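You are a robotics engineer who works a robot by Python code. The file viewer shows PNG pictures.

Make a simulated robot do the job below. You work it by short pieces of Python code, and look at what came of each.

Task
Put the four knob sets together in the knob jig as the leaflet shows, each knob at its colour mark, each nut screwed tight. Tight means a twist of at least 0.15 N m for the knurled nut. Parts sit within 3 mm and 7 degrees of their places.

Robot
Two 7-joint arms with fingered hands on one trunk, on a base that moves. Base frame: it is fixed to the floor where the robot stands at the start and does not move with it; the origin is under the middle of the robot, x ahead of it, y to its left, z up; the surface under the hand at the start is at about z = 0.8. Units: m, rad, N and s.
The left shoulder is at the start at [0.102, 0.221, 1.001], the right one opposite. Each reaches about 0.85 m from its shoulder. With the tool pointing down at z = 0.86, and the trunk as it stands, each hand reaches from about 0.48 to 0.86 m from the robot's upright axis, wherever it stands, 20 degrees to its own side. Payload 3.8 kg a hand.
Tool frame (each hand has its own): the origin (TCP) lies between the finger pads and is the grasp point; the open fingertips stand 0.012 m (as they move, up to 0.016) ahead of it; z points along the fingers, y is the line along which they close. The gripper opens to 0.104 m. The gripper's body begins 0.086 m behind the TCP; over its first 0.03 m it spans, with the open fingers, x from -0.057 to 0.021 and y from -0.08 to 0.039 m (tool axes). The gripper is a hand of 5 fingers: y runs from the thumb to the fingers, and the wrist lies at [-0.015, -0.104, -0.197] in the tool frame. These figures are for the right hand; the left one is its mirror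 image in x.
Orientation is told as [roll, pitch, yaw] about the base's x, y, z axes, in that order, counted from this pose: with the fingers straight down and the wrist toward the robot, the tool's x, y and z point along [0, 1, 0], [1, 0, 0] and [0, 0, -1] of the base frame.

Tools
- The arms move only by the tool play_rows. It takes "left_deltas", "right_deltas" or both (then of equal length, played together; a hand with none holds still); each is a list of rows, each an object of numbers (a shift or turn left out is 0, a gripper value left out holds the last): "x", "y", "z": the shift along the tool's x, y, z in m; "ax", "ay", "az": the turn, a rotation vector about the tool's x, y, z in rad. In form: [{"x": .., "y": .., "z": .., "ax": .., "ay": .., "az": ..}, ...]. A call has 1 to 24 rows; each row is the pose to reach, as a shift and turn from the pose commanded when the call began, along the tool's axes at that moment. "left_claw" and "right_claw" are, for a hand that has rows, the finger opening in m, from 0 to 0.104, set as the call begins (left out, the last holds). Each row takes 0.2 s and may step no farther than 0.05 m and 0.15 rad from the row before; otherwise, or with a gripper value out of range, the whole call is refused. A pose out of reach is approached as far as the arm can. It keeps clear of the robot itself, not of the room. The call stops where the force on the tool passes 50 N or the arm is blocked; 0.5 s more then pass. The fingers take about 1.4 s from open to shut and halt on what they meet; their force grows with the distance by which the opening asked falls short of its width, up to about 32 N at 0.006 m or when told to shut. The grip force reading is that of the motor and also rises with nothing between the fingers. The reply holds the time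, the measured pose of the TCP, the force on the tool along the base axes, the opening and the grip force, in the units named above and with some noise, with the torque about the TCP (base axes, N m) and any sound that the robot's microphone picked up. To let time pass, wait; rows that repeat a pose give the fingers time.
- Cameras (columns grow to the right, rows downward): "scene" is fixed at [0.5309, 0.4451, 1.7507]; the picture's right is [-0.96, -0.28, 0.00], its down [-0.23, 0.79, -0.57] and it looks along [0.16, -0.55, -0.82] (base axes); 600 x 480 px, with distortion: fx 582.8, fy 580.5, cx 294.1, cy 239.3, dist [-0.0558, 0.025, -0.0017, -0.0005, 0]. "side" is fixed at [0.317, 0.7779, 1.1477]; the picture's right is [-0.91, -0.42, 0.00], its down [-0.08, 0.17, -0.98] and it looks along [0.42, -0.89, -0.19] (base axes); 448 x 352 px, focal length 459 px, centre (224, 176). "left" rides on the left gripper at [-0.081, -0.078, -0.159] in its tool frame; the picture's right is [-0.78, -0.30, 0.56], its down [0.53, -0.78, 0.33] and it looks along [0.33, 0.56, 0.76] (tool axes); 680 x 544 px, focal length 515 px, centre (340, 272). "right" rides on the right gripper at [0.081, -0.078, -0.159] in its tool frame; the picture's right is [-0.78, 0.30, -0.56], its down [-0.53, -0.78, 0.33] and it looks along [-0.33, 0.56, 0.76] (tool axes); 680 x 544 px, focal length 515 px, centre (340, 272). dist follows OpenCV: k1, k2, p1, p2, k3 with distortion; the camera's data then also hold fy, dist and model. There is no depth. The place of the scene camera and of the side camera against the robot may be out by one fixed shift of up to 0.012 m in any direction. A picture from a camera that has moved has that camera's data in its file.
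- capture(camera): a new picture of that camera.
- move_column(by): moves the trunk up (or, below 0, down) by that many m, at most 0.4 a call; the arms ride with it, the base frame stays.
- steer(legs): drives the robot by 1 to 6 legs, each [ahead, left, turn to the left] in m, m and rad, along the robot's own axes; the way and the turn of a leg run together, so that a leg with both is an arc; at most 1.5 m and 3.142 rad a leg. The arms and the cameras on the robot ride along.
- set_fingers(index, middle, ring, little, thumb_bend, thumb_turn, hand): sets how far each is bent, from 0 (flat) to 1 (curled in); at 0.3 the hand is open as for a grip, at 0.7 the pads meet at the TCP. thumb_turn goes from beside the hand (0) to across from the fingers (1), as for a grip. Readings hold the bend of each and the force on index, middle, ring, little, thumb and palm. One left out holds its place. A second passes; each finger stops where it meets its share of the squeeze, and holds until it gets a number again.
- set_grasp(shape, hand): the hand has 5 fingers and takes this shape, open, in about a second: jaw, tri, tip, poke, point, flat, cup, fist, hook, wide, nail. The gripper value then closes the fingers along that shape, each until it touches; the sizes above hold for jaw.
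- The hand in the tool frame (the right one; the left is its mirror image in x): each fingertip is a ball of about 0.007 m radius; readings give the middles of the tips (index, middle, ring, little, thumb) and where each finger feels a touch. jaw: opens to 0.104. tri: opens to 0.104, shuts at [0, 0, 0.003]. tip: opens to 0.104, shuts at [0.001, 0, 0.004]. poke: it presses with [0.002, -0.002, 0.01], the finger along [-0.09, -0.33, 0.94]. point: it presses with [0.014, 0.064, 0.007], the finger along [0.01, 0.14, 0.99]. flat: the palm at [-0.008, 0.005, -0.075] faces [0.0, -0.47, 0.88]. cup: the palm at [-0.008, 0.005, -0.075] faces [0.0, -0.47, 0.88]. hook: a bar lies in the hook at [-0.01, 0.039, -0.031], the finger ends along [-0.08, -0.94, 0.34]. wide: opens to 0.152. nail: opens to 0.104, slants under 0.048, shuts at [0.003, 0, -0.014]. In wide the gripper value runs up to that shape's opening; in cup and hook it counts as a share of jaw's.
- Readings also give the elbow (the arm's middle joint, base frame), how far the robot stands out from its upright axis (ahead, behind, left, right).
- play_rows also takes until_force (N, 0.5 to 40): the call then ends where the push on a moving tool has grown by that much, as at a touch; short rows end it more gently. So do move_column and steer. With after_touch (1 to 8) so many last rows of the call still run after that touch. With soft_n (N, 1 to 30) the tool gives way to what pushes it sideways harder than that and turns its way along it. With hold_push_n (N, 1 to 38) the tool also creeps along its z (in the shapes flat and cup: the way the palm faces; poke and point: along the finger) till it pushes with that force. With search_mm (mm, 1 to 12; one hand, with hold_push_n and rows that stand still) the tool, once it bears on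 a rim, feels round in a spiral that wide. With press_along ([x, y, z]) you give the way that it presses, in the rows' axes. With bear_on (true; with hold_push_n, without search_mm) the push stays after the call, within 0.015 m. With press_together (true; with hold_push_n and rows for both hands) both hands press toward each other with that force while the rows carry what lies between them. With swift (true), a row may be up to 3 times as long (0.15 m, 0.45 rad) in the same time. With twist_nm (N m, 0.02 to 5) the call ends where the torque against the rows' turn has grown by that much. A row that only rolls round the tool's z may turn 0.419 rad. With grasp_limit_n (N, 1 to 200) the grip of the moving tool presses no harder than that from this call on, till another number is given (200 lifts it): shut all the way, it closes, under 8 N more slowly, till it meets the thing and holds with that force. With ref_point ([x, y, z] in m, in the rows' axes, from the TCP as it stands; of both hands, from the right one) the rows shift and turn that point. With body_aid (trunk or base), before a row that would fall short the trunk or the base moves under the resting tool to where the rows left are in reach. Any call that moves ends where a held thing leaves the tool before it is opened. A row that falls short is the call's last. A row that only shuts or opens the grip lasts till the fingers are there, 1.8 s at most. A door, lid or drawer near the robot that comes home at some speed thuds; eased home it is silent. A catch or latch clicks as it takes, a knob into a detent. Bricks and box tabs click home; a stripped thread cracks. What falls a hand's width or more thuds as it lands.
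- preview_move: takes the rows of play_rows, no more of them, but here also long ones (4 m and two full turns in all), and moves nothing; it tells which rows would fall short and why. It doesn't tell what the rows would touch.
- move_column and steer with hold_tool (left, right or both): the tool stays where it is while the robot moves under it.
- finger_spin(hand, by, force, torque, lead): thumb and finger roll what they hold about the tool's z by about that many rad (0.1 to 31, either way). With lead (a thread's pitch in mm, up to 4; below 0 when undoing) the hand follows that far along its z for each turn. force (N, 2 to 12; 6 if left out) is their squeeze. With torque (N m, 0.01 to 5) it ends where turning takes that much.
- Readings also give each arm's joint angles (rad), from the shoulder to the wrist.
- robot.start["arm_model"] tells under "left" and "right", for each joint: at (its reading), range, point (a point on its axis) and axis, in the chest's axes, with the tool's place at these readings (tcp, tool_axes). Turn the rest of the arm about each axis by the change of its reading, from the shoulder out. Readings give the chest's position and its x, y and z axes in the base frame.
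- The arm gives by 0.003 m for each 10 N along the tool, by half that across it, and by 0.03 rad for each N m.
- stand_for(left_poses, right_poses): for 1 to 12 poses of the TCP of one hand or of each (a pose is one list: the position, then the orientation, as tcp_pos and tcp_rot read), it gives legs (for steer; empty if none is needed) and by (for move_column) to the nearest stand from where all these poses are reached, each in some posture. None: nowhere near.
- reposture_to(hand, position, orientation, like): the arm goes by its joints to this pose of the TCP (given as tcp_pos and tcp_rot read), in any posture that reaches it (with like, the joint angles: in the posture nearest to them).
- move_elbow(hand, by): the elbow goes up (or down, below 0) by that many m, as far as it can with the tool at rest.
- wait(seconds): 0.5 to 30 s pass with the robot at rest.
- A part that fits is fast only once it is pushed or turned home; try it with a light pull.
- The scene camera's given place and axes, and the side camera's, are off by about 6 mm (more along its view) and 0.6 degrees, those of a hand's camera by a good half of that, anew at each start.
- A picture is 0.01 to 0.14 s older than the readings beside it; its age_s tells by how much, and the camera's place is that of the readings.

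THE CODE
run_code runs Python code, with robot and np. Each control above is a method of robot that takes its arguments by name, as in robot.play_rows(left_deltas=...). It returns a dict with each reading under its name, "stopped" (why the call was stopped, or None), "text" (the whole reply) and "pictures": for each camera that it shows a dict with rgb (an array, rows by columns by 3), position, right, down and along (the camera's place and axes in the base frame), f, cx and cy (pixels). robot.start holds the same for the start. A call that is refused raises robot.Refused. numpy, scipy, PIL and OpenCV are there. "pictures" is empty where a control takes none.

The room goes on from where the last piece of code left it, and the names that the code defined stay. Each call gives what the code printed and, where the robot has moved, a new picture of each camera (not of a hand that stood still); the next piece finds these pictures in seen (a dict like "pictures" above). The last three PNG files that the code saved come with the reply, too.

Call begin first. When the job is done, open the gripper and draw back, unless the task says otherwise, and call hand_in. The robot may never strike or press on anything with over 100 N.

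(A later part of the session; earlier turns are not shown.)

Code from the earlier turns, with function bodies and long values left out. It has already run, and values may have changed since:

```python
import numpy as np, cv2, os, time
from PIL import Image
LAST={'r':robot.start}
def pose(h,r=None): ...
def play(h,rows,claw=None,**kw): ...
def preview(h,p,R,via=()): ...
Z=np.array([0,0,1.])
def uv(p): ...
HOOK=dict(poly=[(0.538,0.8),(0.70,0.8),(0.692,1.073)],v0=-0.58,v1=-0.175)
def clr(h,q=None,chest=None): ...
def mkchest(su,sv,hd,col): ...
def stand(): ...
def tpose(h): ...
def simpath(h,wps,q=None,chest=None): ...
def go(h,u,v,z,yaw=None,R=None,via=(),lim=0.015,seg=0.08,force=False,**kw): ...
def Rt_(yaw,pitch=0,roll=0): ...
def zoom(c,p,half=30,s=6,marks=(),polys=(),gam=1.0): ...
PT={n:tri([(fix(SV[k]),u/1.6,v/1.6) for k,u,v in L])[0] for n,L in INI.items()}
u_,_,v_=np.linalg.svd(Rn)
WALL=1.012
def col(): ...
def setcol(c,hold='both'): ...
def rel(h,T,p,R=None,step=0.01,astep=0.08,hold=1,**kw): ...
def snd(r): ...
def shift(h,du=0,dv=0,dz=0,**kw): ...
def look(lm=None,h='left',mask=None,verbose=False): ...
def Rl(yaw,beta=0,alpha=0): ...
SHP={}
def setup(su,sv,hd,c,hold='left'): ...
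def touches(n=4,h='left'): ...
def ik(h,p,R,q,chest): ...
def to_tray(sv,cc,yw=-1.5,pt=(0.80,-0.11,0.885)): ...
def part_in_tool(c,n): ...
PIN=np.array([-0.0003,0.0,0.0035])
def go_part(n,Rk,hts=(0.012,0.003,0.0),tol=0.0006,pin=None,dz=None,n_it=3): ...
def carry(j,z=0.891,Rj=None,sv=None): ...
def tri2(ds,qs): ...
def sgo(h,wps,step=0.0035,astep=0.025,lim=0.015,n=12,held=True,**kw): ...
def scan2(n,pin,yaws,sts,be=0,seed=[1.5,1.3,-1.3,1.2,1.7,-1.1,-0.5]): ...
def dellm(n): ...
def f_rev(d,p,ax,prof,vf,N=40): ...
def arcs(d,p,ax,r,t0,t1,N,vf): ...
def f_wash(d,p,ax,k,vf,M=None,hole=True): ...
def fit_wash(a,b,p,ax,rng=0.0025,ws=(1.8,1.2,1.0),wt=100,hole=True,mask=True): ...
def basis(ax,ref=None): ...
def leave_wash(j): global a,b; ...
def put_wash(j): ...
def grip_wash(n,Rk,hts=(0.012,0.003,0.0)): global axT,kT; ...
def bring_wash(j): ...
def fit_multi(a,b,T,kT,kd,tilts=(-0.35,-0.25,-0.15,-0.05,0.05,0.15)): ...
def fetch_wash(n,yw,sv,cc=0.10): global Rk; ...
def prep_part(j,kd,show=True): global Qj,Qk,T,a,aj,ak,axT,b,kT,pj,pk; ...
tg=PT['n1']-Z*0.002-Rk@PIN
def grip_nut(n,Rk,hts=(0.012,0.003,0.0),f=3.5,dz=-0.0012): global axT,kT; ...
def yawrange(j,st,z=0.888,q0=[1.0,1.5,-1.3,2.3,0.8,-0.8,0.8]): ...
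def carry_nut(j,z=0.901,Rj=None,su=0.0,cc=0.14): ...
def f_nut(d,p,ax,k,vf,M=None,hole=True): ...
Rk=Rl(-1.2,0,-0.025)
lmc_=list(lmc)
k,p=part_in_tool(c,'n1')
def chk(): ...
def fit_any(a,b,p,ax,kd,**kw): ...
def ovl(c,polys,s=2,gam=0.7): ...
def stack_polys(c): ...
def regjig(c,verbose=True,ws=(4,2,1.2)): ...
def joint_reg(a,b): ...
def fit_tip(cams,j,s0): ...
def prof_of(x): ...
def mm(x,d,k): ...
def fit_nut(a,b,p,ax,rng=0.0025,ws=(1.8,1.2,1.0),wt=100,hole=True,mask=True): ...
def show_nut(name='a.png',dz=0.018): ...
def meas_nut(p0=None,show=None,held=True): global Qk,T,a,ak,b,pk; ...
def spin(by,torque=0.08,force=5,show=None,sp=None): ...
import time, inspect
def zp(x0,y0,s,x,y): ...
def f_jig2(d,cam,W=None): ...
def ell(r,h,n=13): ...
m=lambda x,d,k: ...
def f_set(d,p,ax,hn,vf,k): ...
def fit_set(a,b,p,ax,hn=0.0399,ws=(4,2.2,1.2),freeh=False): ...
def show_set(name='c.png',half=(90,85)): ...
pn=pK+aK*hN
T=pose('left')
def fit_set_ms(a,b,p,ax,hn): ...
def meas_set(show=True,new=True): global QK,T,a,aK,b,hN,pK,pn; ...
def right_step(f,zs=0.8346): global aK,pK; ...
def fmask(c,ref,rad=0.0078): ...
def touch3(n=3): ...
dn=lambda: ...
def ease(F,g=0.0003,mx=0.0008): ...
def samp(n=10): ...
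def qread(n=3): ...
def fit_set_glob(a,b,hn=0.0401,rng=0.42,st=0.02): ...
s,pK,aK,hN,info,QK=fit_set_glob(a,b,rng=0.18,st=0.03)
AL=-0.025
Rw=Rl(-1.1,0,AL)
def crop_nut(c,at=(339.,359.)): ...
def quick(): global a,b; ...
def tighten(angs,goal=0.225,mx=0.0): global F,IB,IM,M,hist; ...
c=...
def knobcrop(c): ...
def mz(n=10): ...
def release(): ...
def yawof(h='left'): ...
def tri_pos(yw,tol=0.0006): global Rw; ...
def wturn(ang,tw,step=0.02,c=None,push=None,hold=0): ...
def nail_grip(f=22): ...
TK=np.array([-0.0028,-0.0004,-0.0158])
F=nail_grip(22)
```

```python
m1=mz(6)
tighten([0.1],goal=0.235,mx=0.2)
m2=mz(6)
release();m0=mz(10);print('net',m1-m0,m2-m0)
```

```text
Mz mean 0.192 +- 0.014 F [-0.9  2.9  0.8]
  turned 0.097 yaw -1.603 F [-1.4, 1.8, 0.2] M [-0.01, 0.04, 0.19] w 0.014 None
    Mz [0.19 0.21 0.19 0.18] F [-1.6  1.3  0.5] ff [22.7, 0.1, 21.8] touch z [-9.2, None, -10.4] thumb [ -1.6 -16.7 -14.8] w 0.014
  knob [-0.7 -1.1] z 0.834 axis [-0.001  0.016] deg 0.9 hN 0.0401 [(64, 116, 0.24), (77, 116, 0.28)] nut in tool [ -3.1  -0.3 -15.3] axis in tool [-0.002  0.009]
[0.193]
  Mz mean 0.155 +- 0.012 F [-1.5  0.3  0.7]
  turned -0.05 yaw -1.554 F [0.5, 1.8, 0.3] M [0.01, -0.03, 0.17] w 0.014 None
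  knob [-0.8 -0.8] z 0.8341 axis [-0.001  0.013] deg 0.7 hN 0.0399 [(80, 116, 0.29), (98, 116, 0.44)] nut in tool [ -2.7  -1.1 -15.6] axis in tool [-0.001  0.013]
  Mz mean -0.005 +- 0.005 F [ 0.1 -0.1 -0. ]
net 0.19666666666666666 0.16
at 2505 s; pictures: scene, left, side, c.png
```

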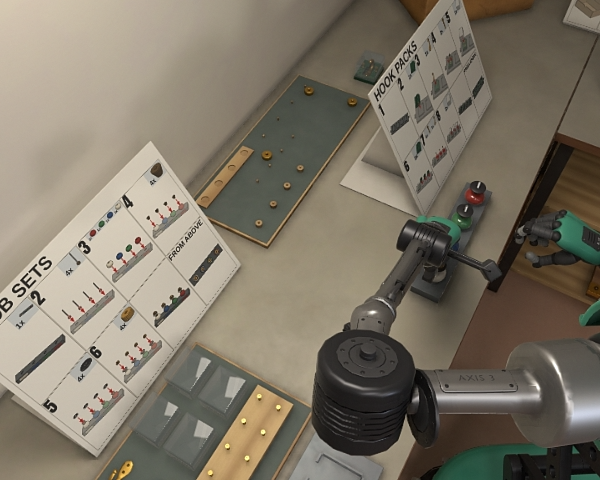

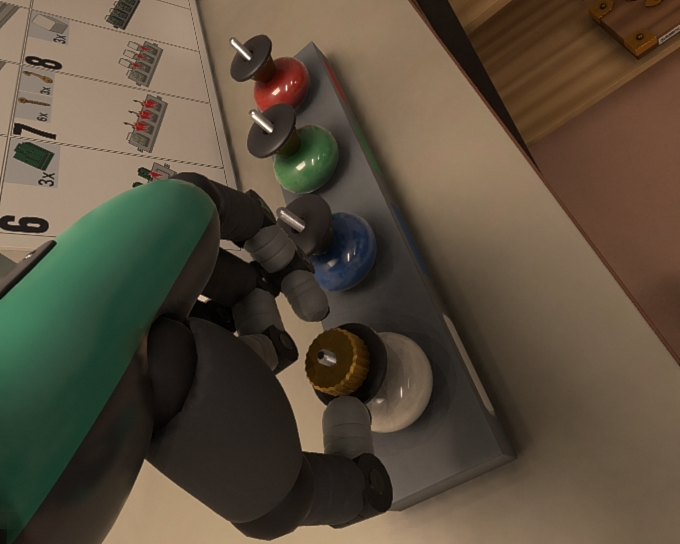

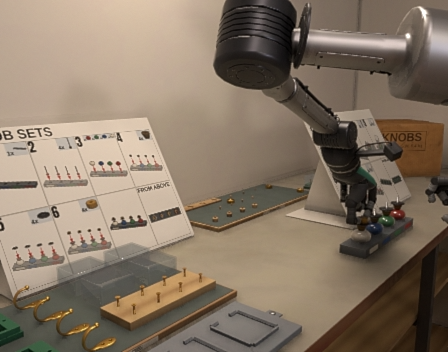

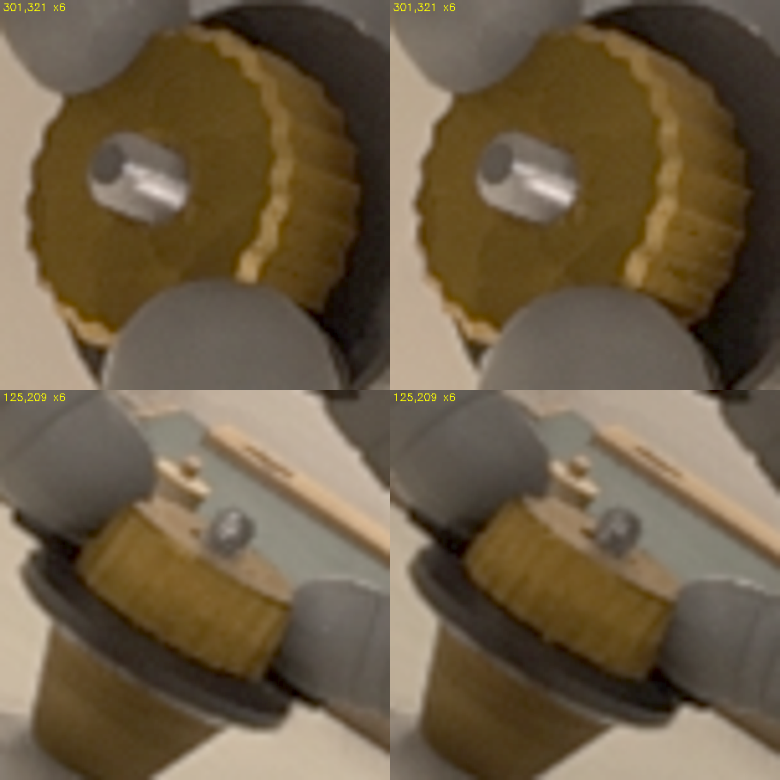

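```python
tri_pos(-1.0)
F=nail_grip(28)
if F[2]<4 and np.hypot(*aK[:2])<0.04: tighten([0.15,0.15,0.15,0.15],goal=0.25)
```

```text
knob [-0.6 -1. ] z 0.834 axis [-0.003  0.012] deg 0.7 hN 0.0399 [(88, 116, 0.34), (102, 116, 0.44)] nut in tool [ -2.2  -0.1 -11.6] axis in tool [-0.002  0.014]
  knob [-0.7 -1.1] z 0.8341 axis [-0.007  0.013] deg 0.9 hN 0.0399 [(80, 116, 0.27), (96, 116, 0.36)] nut in tool [ -2.4  -1.  -16.1] axis in tool [0.004 0.011]
  touch [[-1.0, 9.9, -7.9], [-2.2, -11.2, -9.6]] ff 25.7 25.4 w 0.0138 tips [[-2.3, 14.7, -12.7], [-3.0, -17.3, -15.2]] F [0.07 0.02 1.58] z 0.857
  knob [-0.8 -1.4] z 0.8341 axis [-0.005  0.009] deg 0.6 hN 0.0399 [(62, 116, 0.21), (73, 116, 0.41)] nut in tool [ -2.7  -0.6 -15.5] axis in tool [0.003 0.017]
  turned 0.15 yaw -1.143 F [2.1, -1.6, 3.7] M [0.0, 0.0, 0.07] w 0.0139 None
    Mz [0.07 0.07 0.04 0.09] F [ 1.4 -0.1  3.6] ff [26.3, 0.0, 25.9] touch z [-7.7, None, -9.3] thumb [ -4.  -17.9 -15.1] w 0.0139
  knob [-0.8 -1.3] z 0.834 axis [-0.014  0.011] deg 1.0 hN 0.0401 [(65, 116, 0.26), (84, 116, 0.49)] nut in tool [ -3.3  -0.4 -15.6] axis in tool [-0.003  0.011]
  turned 0.142 yaw -1.287 F [2.4, 1.9, 4.4] M [0.07, 0.04, 0.16] w 0.0134 None
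    Mz [0.16 0.17 0.17 0.16] F [1.9 2.2 4.1] ff [26.4, 0.0, 27.6] touch z [-9.5, None, -9.0] thumb [ -4.8 -16.5 -14.3] w 0.0134
  knob [-1.  -1.3] z 0.834 axis [-0.009  0.007] deg 0.6 hN 0.04 [(64, 116, 0.24), (81, 116, 0.35)] nut in tool [ -3.6  -0.6 -15.4] axis in tool [-0.002  0.014]
  turned 0.154 yaw -1.441 F [1.7, 2.2, 2.6] M [0.09, 0.01, 0.24] w 0.0133 None
    Mz [0.24 0.22 0.2  0.19] F [1.1 1.7 2.7] ff [26.3, 0.0, 26.9] touch z [-8.7, None, -8.3] thumb [ -3.8 -16.8 -14.9] w 0.0133
  knob [-0.8 -1.1] z 0.8341 axis [-0.003  0.015] deg 0.9 hN 0.04 [(66, 116, 0.29), (81, 116, 0.31)] nut in tool [ -3.2  -0.7 -15.2] axis in tool [-0.001  0.006]
  turned 0.149 yaw -1.59 F [-0.1, 0.8, 2.4] M [0.0, 0.01, 0.24] w 0.0134 None
    Mz [0.24 0.22 0.21 0.19] F [-0.3  0.4  2.6] ff [28.8, 0.0, 28.4] touch z [-7.9, None, -10.4] thumb [ -1.  -16.5 -13.7] w 0.0134
  knob [-0.8 -1.1] z 0.8339 axis [0.002 0.016] deg 0.9 hN 0.0401 [(65, 116, 0.23), (81, 116, 0.26)] nut in tool [ -2.2  -0.8 -15.3] axis in tool [0.001 0.01 ]
[0.068, 0.165, 0.212, 0.215]
at 2524 s; pictures: scene, left, side, c.png
```

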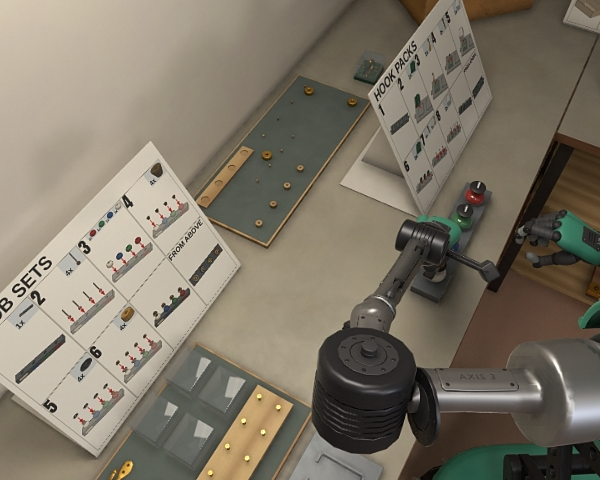

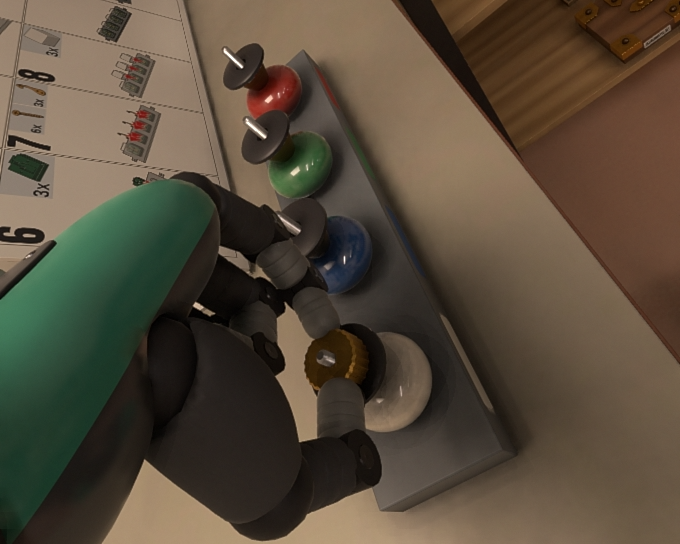

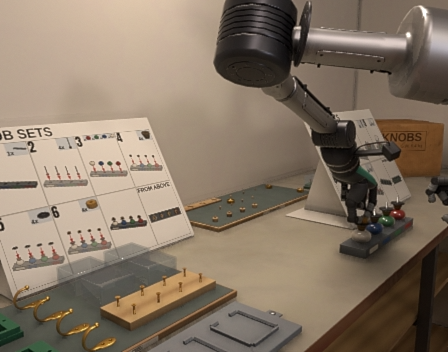

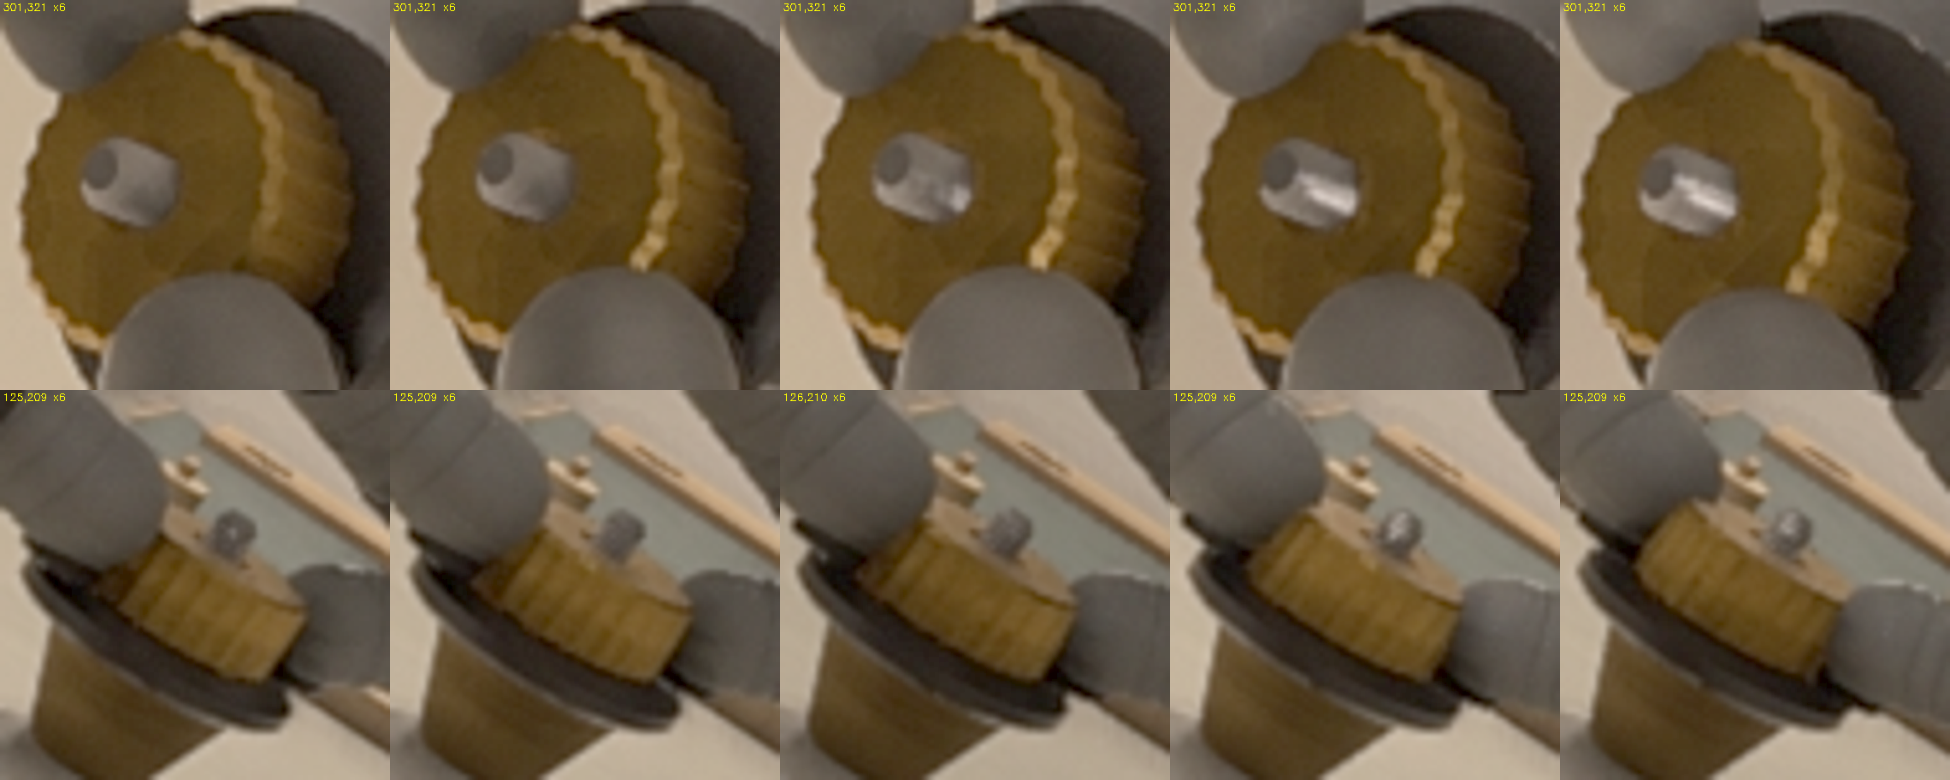

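```python
release();m0=mz(6);show_set()
r=shift('left',dz=0.006,step=0.0015);r=shift('left',dz=0.03,step=0.004)
meas_set(False)
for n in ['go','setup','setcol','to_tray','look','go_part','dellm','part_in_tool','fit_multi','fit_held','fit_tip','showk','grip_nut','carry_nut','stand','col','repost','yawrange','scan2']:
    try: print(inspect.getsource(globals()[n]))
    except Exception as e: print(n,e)
print(lmc_)
```

```text
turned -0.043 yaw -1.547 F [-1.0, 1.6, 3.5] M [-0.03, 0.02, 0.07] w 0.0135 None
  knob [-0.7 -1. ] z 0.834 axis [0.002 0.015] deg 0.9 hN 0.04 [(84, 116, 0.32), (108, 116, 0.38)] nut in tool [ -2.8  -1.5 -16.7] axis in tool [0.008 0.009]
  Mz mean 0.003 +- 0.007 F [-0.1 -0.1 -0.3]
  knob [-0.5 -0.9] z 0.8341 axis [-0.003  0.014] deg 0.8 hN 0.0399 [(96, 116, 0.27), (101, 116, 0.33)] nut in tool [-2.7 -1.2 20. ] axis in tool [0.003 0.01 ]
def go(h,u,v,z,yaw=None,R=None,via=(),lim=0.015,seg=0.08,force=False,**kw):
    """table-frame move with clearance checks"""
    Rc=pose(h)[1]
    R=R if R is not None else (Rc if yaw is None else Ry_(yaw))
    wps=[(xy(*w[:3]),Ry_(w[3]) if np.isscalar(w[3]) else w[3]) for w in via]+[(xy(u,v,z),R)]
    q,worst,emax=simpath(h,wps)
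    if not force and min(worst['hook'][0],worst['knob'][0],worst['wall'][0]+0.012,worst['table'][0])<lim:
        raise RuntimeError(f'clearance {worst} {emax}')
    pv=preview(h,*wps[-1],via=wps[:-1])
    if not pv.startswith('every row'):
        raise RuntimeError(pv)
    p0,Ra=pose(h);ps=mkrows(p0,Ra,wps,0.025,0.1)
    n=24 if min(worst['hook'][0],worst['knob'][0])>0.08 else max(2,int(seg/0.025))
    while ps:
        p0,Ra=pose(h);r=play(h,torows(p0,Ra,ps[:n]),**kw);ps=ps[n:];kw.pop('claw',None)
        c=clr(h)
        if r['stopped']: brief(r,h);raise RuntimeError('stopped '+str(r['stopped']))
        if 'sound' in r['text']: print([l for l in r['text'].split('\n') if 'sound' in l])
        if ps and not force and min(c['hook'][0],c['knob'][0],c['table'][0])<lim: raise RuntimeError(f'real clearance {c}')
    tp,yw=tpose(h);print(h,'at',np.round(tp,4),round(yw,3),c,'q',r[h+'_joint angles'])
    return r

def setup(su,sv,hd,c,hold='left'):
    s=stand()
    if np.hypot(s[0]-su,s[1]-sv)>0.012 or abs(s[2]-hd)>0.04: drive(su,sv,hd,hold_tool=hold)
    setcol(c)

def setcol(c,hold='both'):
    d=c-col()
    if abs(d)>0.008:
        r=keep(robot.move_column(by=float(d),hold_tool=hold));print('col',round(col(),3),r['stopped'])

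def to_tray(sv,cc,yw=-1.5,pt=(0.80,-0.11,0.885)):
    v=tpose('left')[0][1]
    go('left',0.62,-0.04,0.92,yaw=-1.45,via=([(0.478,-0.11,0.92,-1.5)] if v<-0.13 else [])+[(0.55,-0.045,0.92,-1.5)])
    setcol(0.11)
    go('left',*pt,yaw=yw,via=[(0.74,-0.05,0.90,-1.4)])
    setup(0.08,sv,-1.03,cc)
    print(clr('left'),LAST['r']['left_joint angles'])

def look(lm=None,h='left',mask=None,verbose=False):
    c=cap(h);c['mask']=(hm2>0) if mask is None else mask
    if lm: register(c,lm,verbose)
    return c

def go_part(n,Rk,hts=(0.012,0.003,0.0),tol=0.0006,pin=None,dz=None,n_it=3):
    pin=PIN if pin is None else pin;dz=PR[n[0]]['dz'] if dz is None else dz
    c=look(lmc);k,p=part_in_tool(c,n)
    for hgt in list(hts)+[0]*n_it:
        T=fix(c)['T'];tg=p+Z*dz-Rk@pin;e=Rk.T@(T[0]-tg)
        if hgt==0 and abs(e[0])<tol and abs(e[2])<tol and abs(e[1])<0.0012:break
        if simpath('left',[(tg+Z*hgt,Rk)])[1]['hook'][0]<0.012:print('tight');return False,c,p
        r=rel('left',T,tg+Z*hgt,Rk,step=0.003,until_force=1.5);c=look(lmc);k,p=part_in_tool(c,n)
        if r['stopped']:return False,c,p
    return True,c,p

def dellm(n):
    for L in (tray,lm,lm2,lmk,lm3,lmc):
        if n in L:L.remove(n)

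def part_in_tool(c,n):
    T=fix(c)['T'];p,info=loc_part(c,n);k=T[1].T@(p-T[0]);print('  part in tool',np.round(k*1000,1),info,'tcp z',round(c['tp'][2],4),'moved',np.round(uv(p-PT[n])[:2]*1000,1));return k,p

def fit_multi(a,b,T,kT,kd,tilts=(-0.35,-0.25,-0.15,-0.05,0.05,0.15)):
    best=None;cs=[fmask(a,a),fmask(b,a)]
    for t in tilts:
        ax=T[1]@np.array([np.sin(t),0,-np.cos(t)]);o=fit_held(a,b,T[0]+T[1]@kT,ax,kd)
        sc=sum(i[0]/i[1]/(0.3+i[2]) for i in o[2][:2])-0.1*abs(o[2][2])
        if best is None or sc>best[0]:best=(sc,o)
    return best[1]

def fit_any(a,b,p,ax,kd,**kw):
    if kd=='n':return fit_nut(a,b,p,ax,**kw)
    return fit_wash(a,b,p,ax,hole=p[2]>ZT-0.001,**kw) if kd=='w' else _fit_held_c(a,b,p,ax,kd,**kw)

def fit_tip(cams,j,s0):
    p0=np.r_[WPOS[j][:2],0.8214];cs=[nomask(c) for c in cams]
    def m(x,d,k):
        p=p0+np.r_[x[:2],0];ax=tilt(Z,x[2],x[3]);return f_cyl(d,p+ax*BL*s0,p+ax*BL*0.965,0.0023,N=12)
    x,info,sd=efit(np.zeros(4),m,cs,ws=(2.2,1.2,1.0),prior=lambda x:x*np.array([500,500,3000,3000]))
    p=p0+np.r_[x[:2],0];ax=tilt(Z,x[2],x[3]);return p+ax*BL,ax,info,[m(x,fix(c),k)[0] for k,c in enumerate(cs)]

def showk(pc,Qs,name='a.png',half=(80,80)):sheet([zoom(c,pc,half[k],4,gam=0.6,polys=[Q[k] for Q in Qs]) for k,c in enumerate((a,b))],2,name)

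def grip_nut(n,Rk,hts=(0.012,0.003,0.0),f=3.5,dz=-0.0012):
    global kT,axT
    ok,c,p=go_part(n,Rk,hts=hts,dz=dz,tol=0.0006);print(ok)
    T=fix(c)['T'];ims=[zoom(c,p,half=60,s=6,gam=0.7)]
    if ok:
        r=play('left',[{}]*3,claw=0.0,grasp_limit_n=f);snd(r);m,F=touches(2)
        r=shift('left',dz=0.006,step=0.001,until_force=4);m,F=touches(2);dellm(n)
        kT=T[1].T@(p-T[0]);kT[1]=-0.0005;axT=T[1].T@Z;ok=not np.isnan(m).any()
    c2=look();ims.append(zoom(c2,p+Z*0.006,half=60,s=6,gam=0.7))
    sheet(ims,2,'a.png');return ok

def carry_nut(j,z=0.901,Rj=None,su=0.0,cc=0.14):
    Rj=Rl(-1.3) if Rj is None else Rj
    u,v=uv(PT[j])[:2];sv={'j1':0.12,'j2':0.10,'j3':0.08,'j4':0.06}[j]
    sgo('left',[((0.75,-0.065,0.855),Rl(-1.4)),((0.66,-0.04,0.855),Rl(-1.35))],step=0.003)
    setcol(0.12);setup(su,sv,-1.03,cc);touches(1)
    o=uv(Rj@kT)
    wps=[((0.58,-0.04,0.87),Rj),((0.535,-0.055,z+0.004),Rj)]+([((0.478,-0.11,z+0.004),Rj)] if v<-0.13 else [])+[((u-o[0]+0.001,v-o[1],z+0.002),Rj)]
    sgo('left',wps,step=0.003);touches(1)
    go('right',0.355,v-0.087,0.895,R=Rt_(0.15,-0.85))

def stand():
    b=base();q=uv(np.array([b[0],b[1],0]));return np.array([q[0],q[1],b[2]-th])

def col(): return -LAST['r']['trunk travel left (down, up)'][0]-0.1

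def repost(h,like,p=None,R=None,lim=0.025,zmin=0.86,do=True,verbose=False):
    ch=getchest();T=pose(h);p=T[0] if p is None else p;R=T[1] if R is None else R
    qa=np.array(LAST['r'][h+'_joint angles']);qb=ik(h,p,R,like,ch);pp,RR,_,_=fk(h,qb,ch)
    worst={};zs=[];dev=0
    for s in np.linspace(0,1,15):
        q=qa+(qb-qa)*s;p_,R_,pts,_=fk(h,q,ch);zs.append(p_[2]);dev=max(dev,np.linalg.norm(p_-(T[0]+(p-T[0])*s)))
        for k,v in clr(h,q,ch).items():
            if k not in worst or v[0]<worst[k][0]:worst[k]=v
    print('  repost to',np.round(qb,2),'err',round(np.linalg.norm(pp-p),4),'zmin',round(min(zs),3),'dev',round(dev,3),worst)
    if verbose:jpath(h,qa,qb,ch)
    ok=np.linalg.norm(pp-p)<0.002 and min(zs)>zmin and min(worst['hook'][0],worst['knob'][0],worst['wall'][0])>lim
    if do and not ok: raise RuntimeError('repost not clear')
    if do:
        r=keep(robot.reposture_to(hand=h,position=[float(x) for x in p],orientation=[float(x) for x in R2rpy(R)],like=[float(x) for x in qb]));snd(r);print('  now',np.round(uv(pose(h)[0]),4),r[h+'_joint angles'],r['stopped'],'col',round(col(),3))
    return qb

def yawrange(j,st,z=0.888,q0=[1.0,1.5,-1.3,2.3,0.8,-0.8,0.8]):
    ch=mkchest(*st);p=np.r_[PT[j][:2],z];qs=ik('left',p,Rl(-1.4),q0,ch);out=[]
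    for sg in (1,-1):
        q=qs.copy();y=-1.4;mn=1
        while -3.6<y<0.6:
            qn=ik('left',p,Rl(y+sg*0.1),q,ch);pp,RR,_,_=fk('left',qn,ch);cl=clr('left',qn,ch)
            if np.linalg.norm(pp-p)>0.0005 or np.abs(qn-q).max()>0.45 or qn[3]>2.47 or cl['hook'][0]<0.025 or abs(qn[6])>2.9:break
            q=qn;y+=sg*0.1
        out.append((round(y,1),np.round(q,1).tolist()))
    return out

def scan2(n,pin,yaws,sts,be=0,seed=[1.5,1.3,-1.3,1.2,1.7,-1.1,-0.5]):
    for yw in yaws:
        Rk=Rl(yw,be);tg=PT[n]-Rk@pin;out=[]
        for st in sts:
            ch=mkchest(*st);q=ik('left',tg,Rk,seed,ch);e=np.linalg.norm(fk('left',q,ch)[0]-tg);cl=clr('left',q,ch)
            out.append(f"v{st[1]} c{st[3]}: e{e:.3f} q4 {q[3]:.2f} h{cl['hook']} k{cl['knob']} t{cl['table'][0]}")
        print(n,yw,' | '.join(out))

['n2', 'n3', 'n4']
at 2534 s; pictures: scene, left, side, c.png
```

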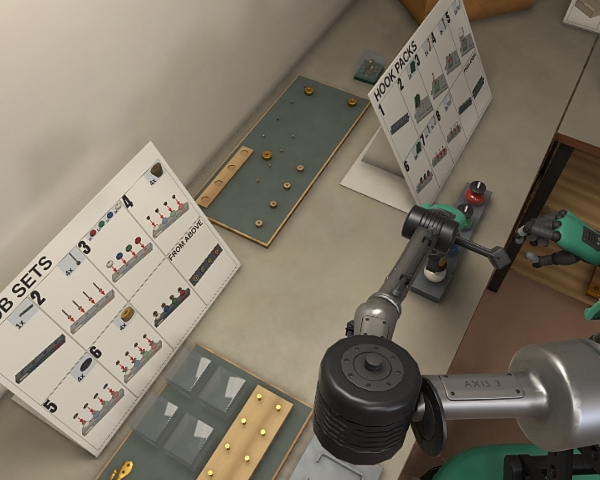

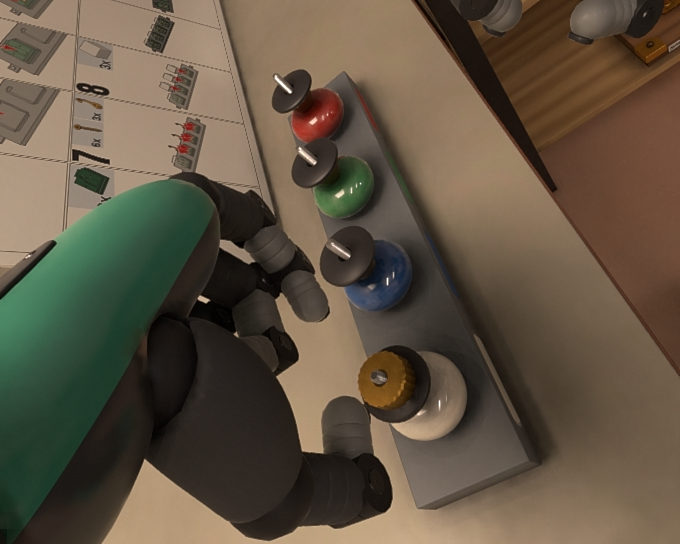

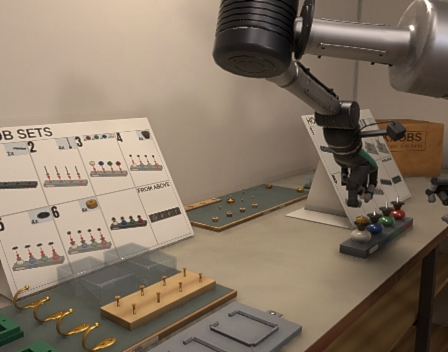

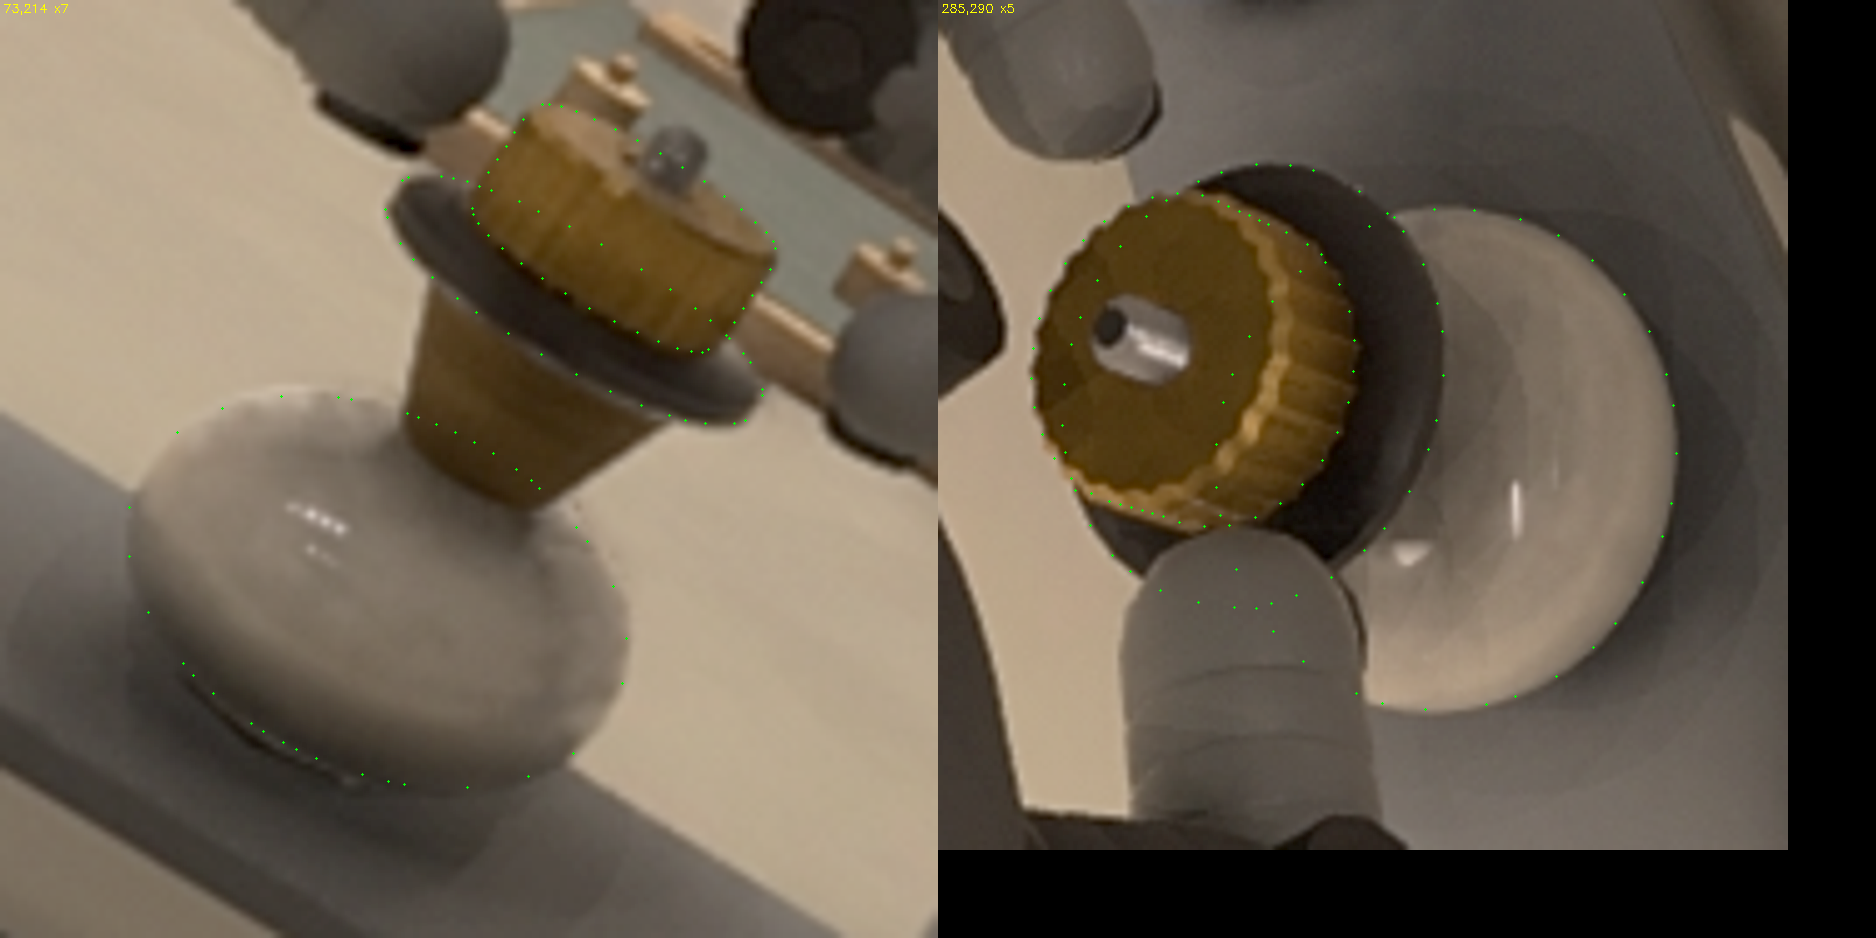

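```python
print(HOOK,WALL,PIN,{k:np.round(uv(v),4) for k,v in PT.items() if k[0]=='n'},stand(),col())
print(SHP if len(str(SHP))<1500 else list(SHP))
go('right',0.26,-0.20,0.96,R=Rt_(0.15,-0.85))
```

```text
{'poly': [(0.541, 0.8), (0.7, 0.8), (0.692, 1.073)], 'v0': -0.605, 'v1': -0.175} 1.012 [-0.0003  0.      0.0035] {'n1': array([0.6659, 0.1178, 0.8105]), 'n2': array([ 0.9053, -0.1611,  0.8224]), 'n3': array([ 0.9277, -0.3883,  0.8224]), 'n4': array([ 0.8211, -0.4038,  0.8224])} [ 0.0036  0.1207 -1.0269] 0.13899999999999998
[('nail', 0.026), ('nail', 0.014), ('nail', 0.003), ('tri', 0.039), ('tri', 0.02), ('tri', 0.002)]
right at [ 0.2609 -0.2003  0.9595] 0.156 {'hook': (0.311, 'tip'), 'knob': (0.613, 'tip'), 'wall': (0.733, 'tip'), 'table': (0.316, 'wrist')} q [1.114, 0.979, -1.468, 2.192, 1.888, 0.066, -0.799]
at 2536 s; pictures: scene, right, side
```

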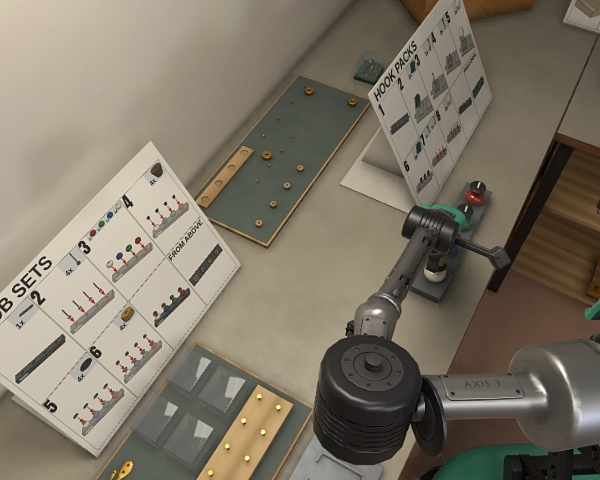

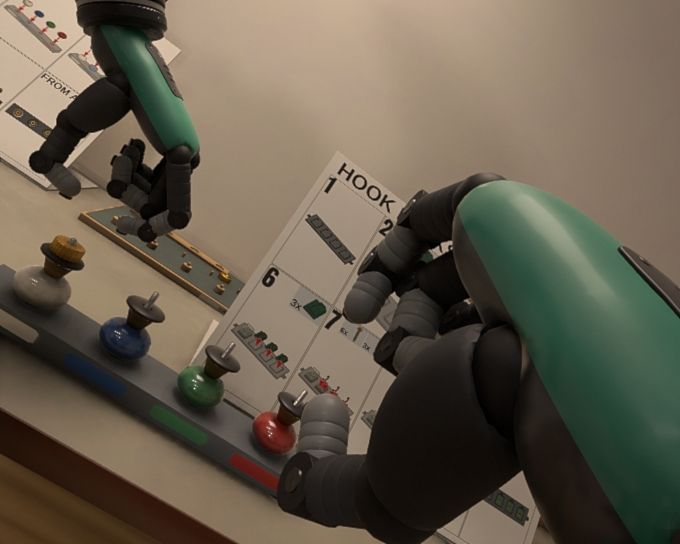

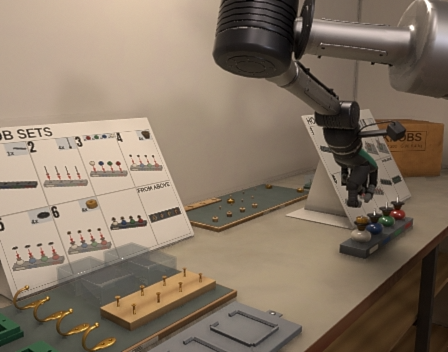

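```python
lmc=list(lmc_)
r=shift('left',dz=0.02,step=0.005)
to_tray(0.02,0.06,yw=-1.45,pt=(0.84,-0.12,0.885))
Rk=Rl(-1.45,0,-0.025);NP_=np.array([-0.0025,-0.001,-0.0163])
tg=PT['n2']-Rk@NP_
print(simpath('left',[(tg+Z*0.04,Rk),(tg,Rk)]),preview('left',tg,Rk)[:30])
u_,v_,z_=uv(tg)
go('left',u_,v_,z_+0.045,R=Rk)
r=play('left',[{}]*2,claw=0.033)
c=look(lmc,verbose=True);k,p=part_in_tool(c,'n2')
Image.fromarray(zoom(c,p,half=110,s=4,gam=0.7,marks=[p])).save('a.png')
```

```text
left at [ 0.6188 -0.0419  0.9201] -1.455 {'hook': (0.092, 'idx'), 'knob': (0.229, 'palm'), 'wall': (0.328, 'wrist'), 'table': (0.219, 'wrist')} q [0.972, 1.693, -1.042, 1.803, 1.876, -0.766, -0.436]
col 0.11 None
Traceback (most recent call last):
  File "code321", line 3, in <module>
    to_tray(0.02,0.06,yw=-1.45,pt=(0.84,-0.12,0.885))
    ~~~~~~~^^^^^^^^^^^^^^^^^^^^^^^^^^^^^^^^^^^^^^^^^^
  File "code153", line 5, in to_tray
    go('left',*pt,yaw=yw,via=[(0.74,-0.05,0.90,-1.4)])
    ~~^^^^^^^^^^^^^^^^^^^^^^^^^^^^^^^^^^^^^^^^^^^^^^^^
  File "code14", line 31, in go
    raise RuntimeError(pv)
RuntimeError: left hand would fall short: row 2 (row 2: the arm is stretched; short by 0.035 m and 0.017 rad; the last pose is in reach with the trunk moved by -0.15 m; with body_aid the robot looks for a place from which the rows are in reach)
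left fingertips at the last pose, as now bent (base frame): [[0.782, -0.343, 0.899], [0.796, -0.318, 0.933], [0.812, -0.317, 0.941], [0.823, -0.317, 0.947], [0.788, -0.297, 0.9]]
at 2540 s; pictures: scene, left, side
```

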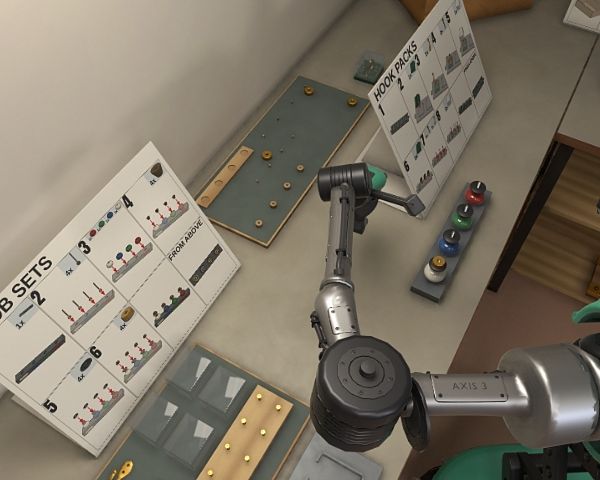

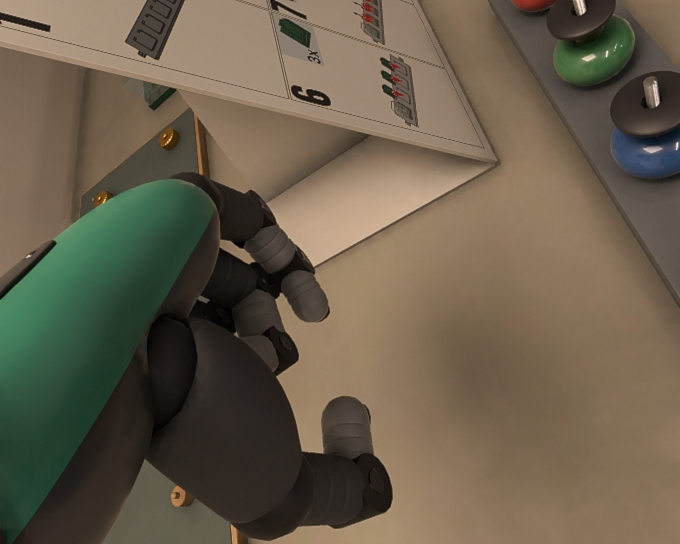

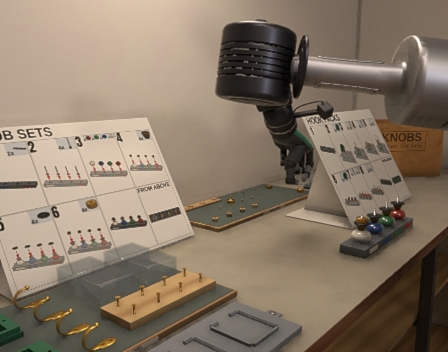

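```python
def to_tray(sv,cc,yw=-1.45,pt=(0.76,-0.07,0.89)):
    u,v=tpose('left')[0][:2]
    if u<0.6: go('left',0.62,-0.04,0.92,yaw=-1.45,via=([(0.478,-0.11,0.92,-1.5)] if v<-0.13 else [])+[(0.55,-0.045,0.92,-1.5)])
    setcol(0.11)
    go('left',*pt,yaw=yw,via=[(0.72,-0.05,0.90,-1.4)])
    setup(0.08,sv,-1.03,cc)
    print(clr('left'),LAST['r']['left_joint angles'],np.round(tpose('right')[0],3))
to_tray(0.02,0.06)
Rk=Rl(-1.45,0,-0.025);NP_=np.array([-0.0025,-0.001,-0.0163])
tg=PT['n2']-Rk@NP_
print(simpath('left',[(tg+Z*0.04,Rk),(tg,Rk)]),preview('left',tg,Rk)[:30])
u_,v_,z_=uv(tg)
go('left',u_,v_,z_+0.045,R=Rk)
r=play('left',[{}]*2,claw=0.033)
c=look(lmc,verbose=True);k,p=part_in_tool(c,'n2')
Image.fromarray(zoom(c,p,half=110,s=4,gam=0.7,marks=[p])).save('a.png')
```

```text
left at [ 0.7618 -0.0688  0.8907] -1.446 {'hook': (0.089, 'idx'), 'knob': (0.113, 'wrist'), 'wall': (0.188, 'lit'), 'table': (0.168, 'elbow')} q [1.136, 1.262, -0.864, 1.059, 1.794, -1.117, -0.785]
stand [ 0.081   0.0189 -1.0259] None [0.49, 0.389, 0.65, 0.516] None
col 0.06 None
{'hook': (0.089, 'idx'), 'knob': (0.113, 'wrist'), 'wall': (0.188, 'lit'), 'table': (0.183, 'upper')} [1.016, 1.93, -0.993, 1.684, 2.265, -0.881, -0.819] [ 0.338 -0.3    0.961]
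(array([ 1.446 ,  0.935 , -0.7641,  0.3082,  1.6448, -1.2614, -1.2399]), {'hook': (0.092, 'idx'), 'knob': (0.072, 'wrist'), 'wall': (0.041, 'lit'), 'table': (0.094, 'wrist')}, np.float64(0.00010541640575656723)) every row is in reach
left fin
left at [ 0.9059 -0.1604  0.8521] -1.448 {'hook': (0.122, 'cam'), 'knob': (0.089, 'wrist'), 'wall': (0.041, 'lit'), 'table': (0.121, 'elbow')} q [1.442, 1.03, -0.759, 0.506, 1.628, -1.311, -1.098]
reg ['n2', 'n3'] [-0.1  0.1 -0.3 -0.2  0.   1. ] [0.1 0.2]
  part in tool [-2.5 -0.8 30.2] [(52, 60, 0.34)] tcp z 0.852 moved [ 0.1 -0. ]
at 2550 s; pictures: scene, right, left, side, a.png
```

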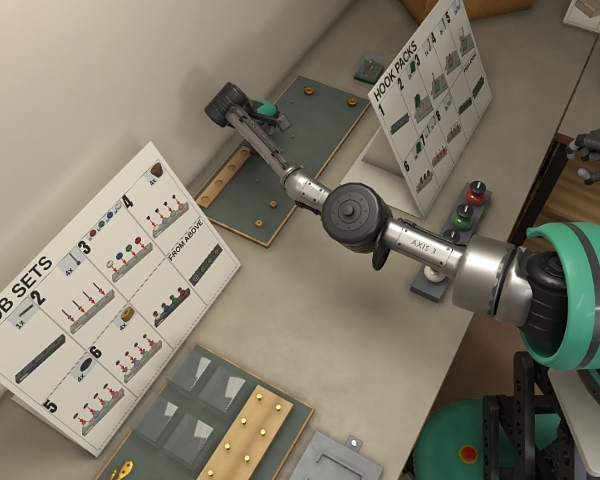

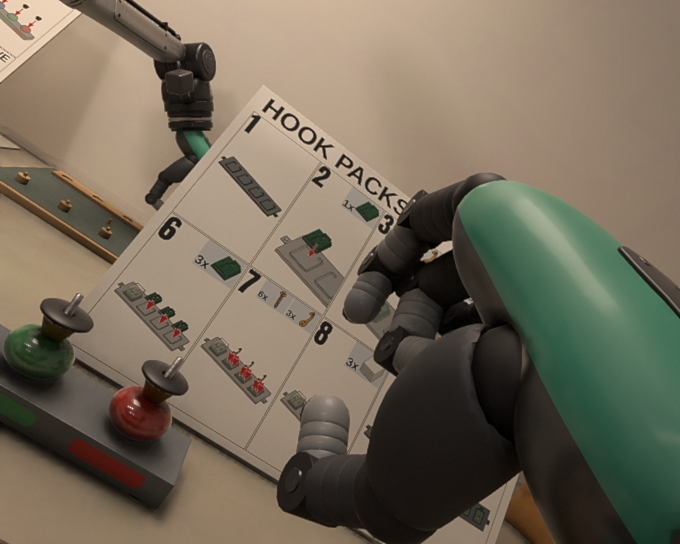

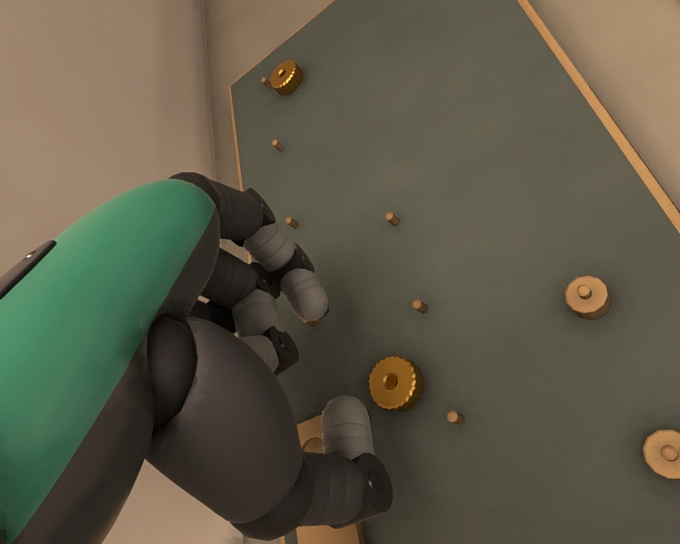

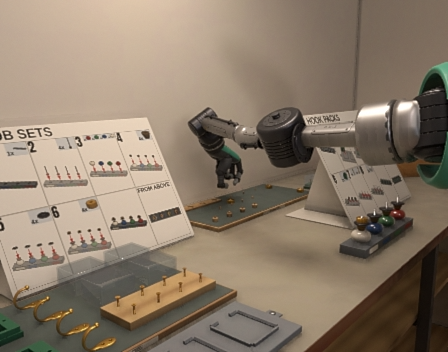

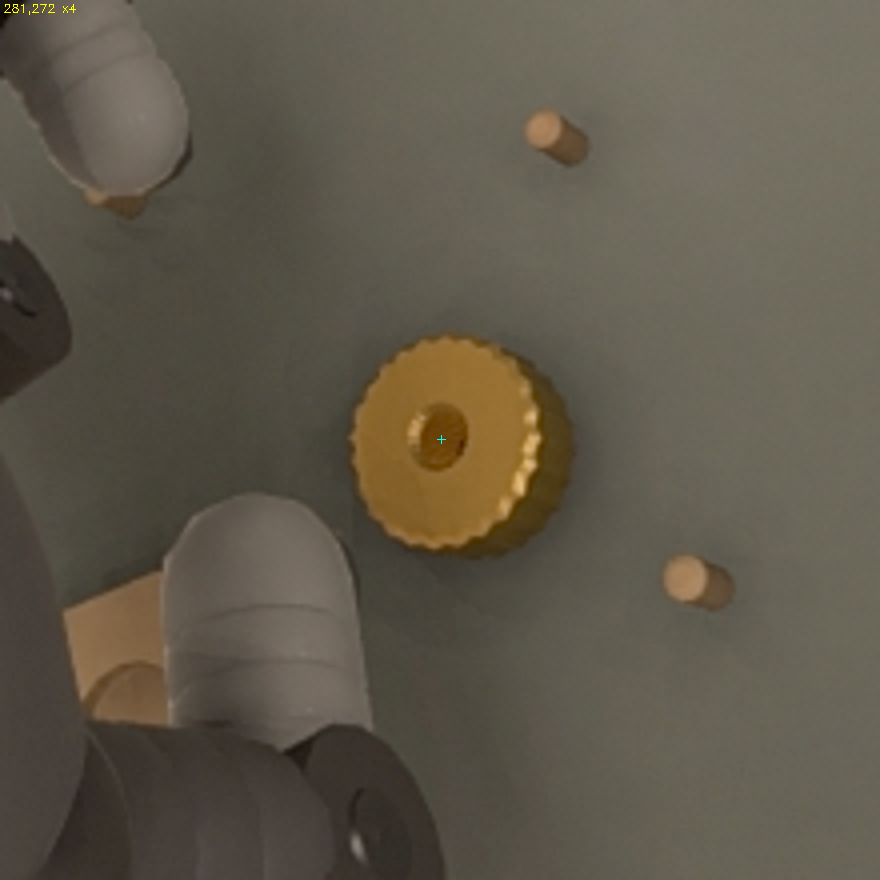

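```python
q0=LAST['r']['left_joint angles']
for st in [(0.08,0.02,-1.03,0.06),(0.08,-0.02,-1.03,0.06),(0.08,-0.02,-1.03,0.04),(0.085,-0.04,-1.03,0.05)]:
    ch=mkchest(*st);q=ik('left',tg,Rk,q0,ch);print(st,np.round(q,2),clr('left',q,ch))
setup(0.083,-0.025,-1.03,0.05)
ok,c,p=go_part('n2',Rk,hts=(0.016,0.004),pin=NP_,dz=0.0012,tol=0.0006);print(ok,LAST['r']['left_joint angles'])
Image.fromarray(zoom(c,p,half=110,s=4,gam=0.7,marks=[p])).save('a.png')
```

```text
(0.08, 0.02, -1.03, 0.06) [ 1.37  1.03 -0.73  0.5   1.68 -1.26 -1.14] {'hook': (0.121, 'cam'), 'knob': (0.09, 'wrist'), 'wall': (0.041, 'lit'), 'table': (0.094, 'wrist')}
(0.08, -0.02, -1.03, 0.06) [ 1.24  1.14 -0.69  0.62  1.76 -1.26 -1.15] {'hook': (0.121, 'cam'), 'knob': (0.09, 'wrist'), 'wall': (0.041, 'lit'), 'table': (0.093, 'elbow')}
(0.08, -0.02, -1.03, 0.04) [ 1.25  1.2  -0.67  0.7   1.77 -1.28 -1.09] {'hook': (0.121, 'cam'), 'knob': (0.089, 'fore'), 'wall': (0.041, 'lit'), 'table': (0.077, 'elbow')}
(0.085, -0.04, -1.03, 0.05) [ 1.13  1.25 -0.64  0.75  1.84 -1.25 -1.11] {'hook': (0.121, 'cam'), 'knob': (0.09, 'fore'), 'wall': (0.041, 'lit'), 'table': (0.086, 'elbow')}
stand [ 0.083  -0.0255 -1.0239] None [0.606, 0.375, 0.752, 0.522] None
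col 0.05 None
  part in tool [-2.7 -0.3 30.6] [(49, 60, 0.31)] tcp z 0.8535 moved [ 0.2 -0. ]
  part in tool [-3.1 -1.5  1.1] [(45, 60, 0.41)] tcp z 0.8238 moved [0.1 0. ]
  part in tool [ -2.   -1.4 -10.9] [(42, 60, 0.4)] tcp z 0.8115 moved [-0.2 -0.3]
  part in tool [ -1.7  -0.5 -15.2] [(47, 60, 0.5)] tcp z 0.8073 moved [ 1.  -0.4]
  part in tool [ -3.   -0.7 -14.5] [(40, 60, 0.48)] tcp z 0.8076 moved [ 0.4 -0.4]
True [1.216, 1.155, -0.665, 0.651, 1.749, -1.265, -1.127]
at 2561 s; pictures: scene, right, left, side, a.png
```

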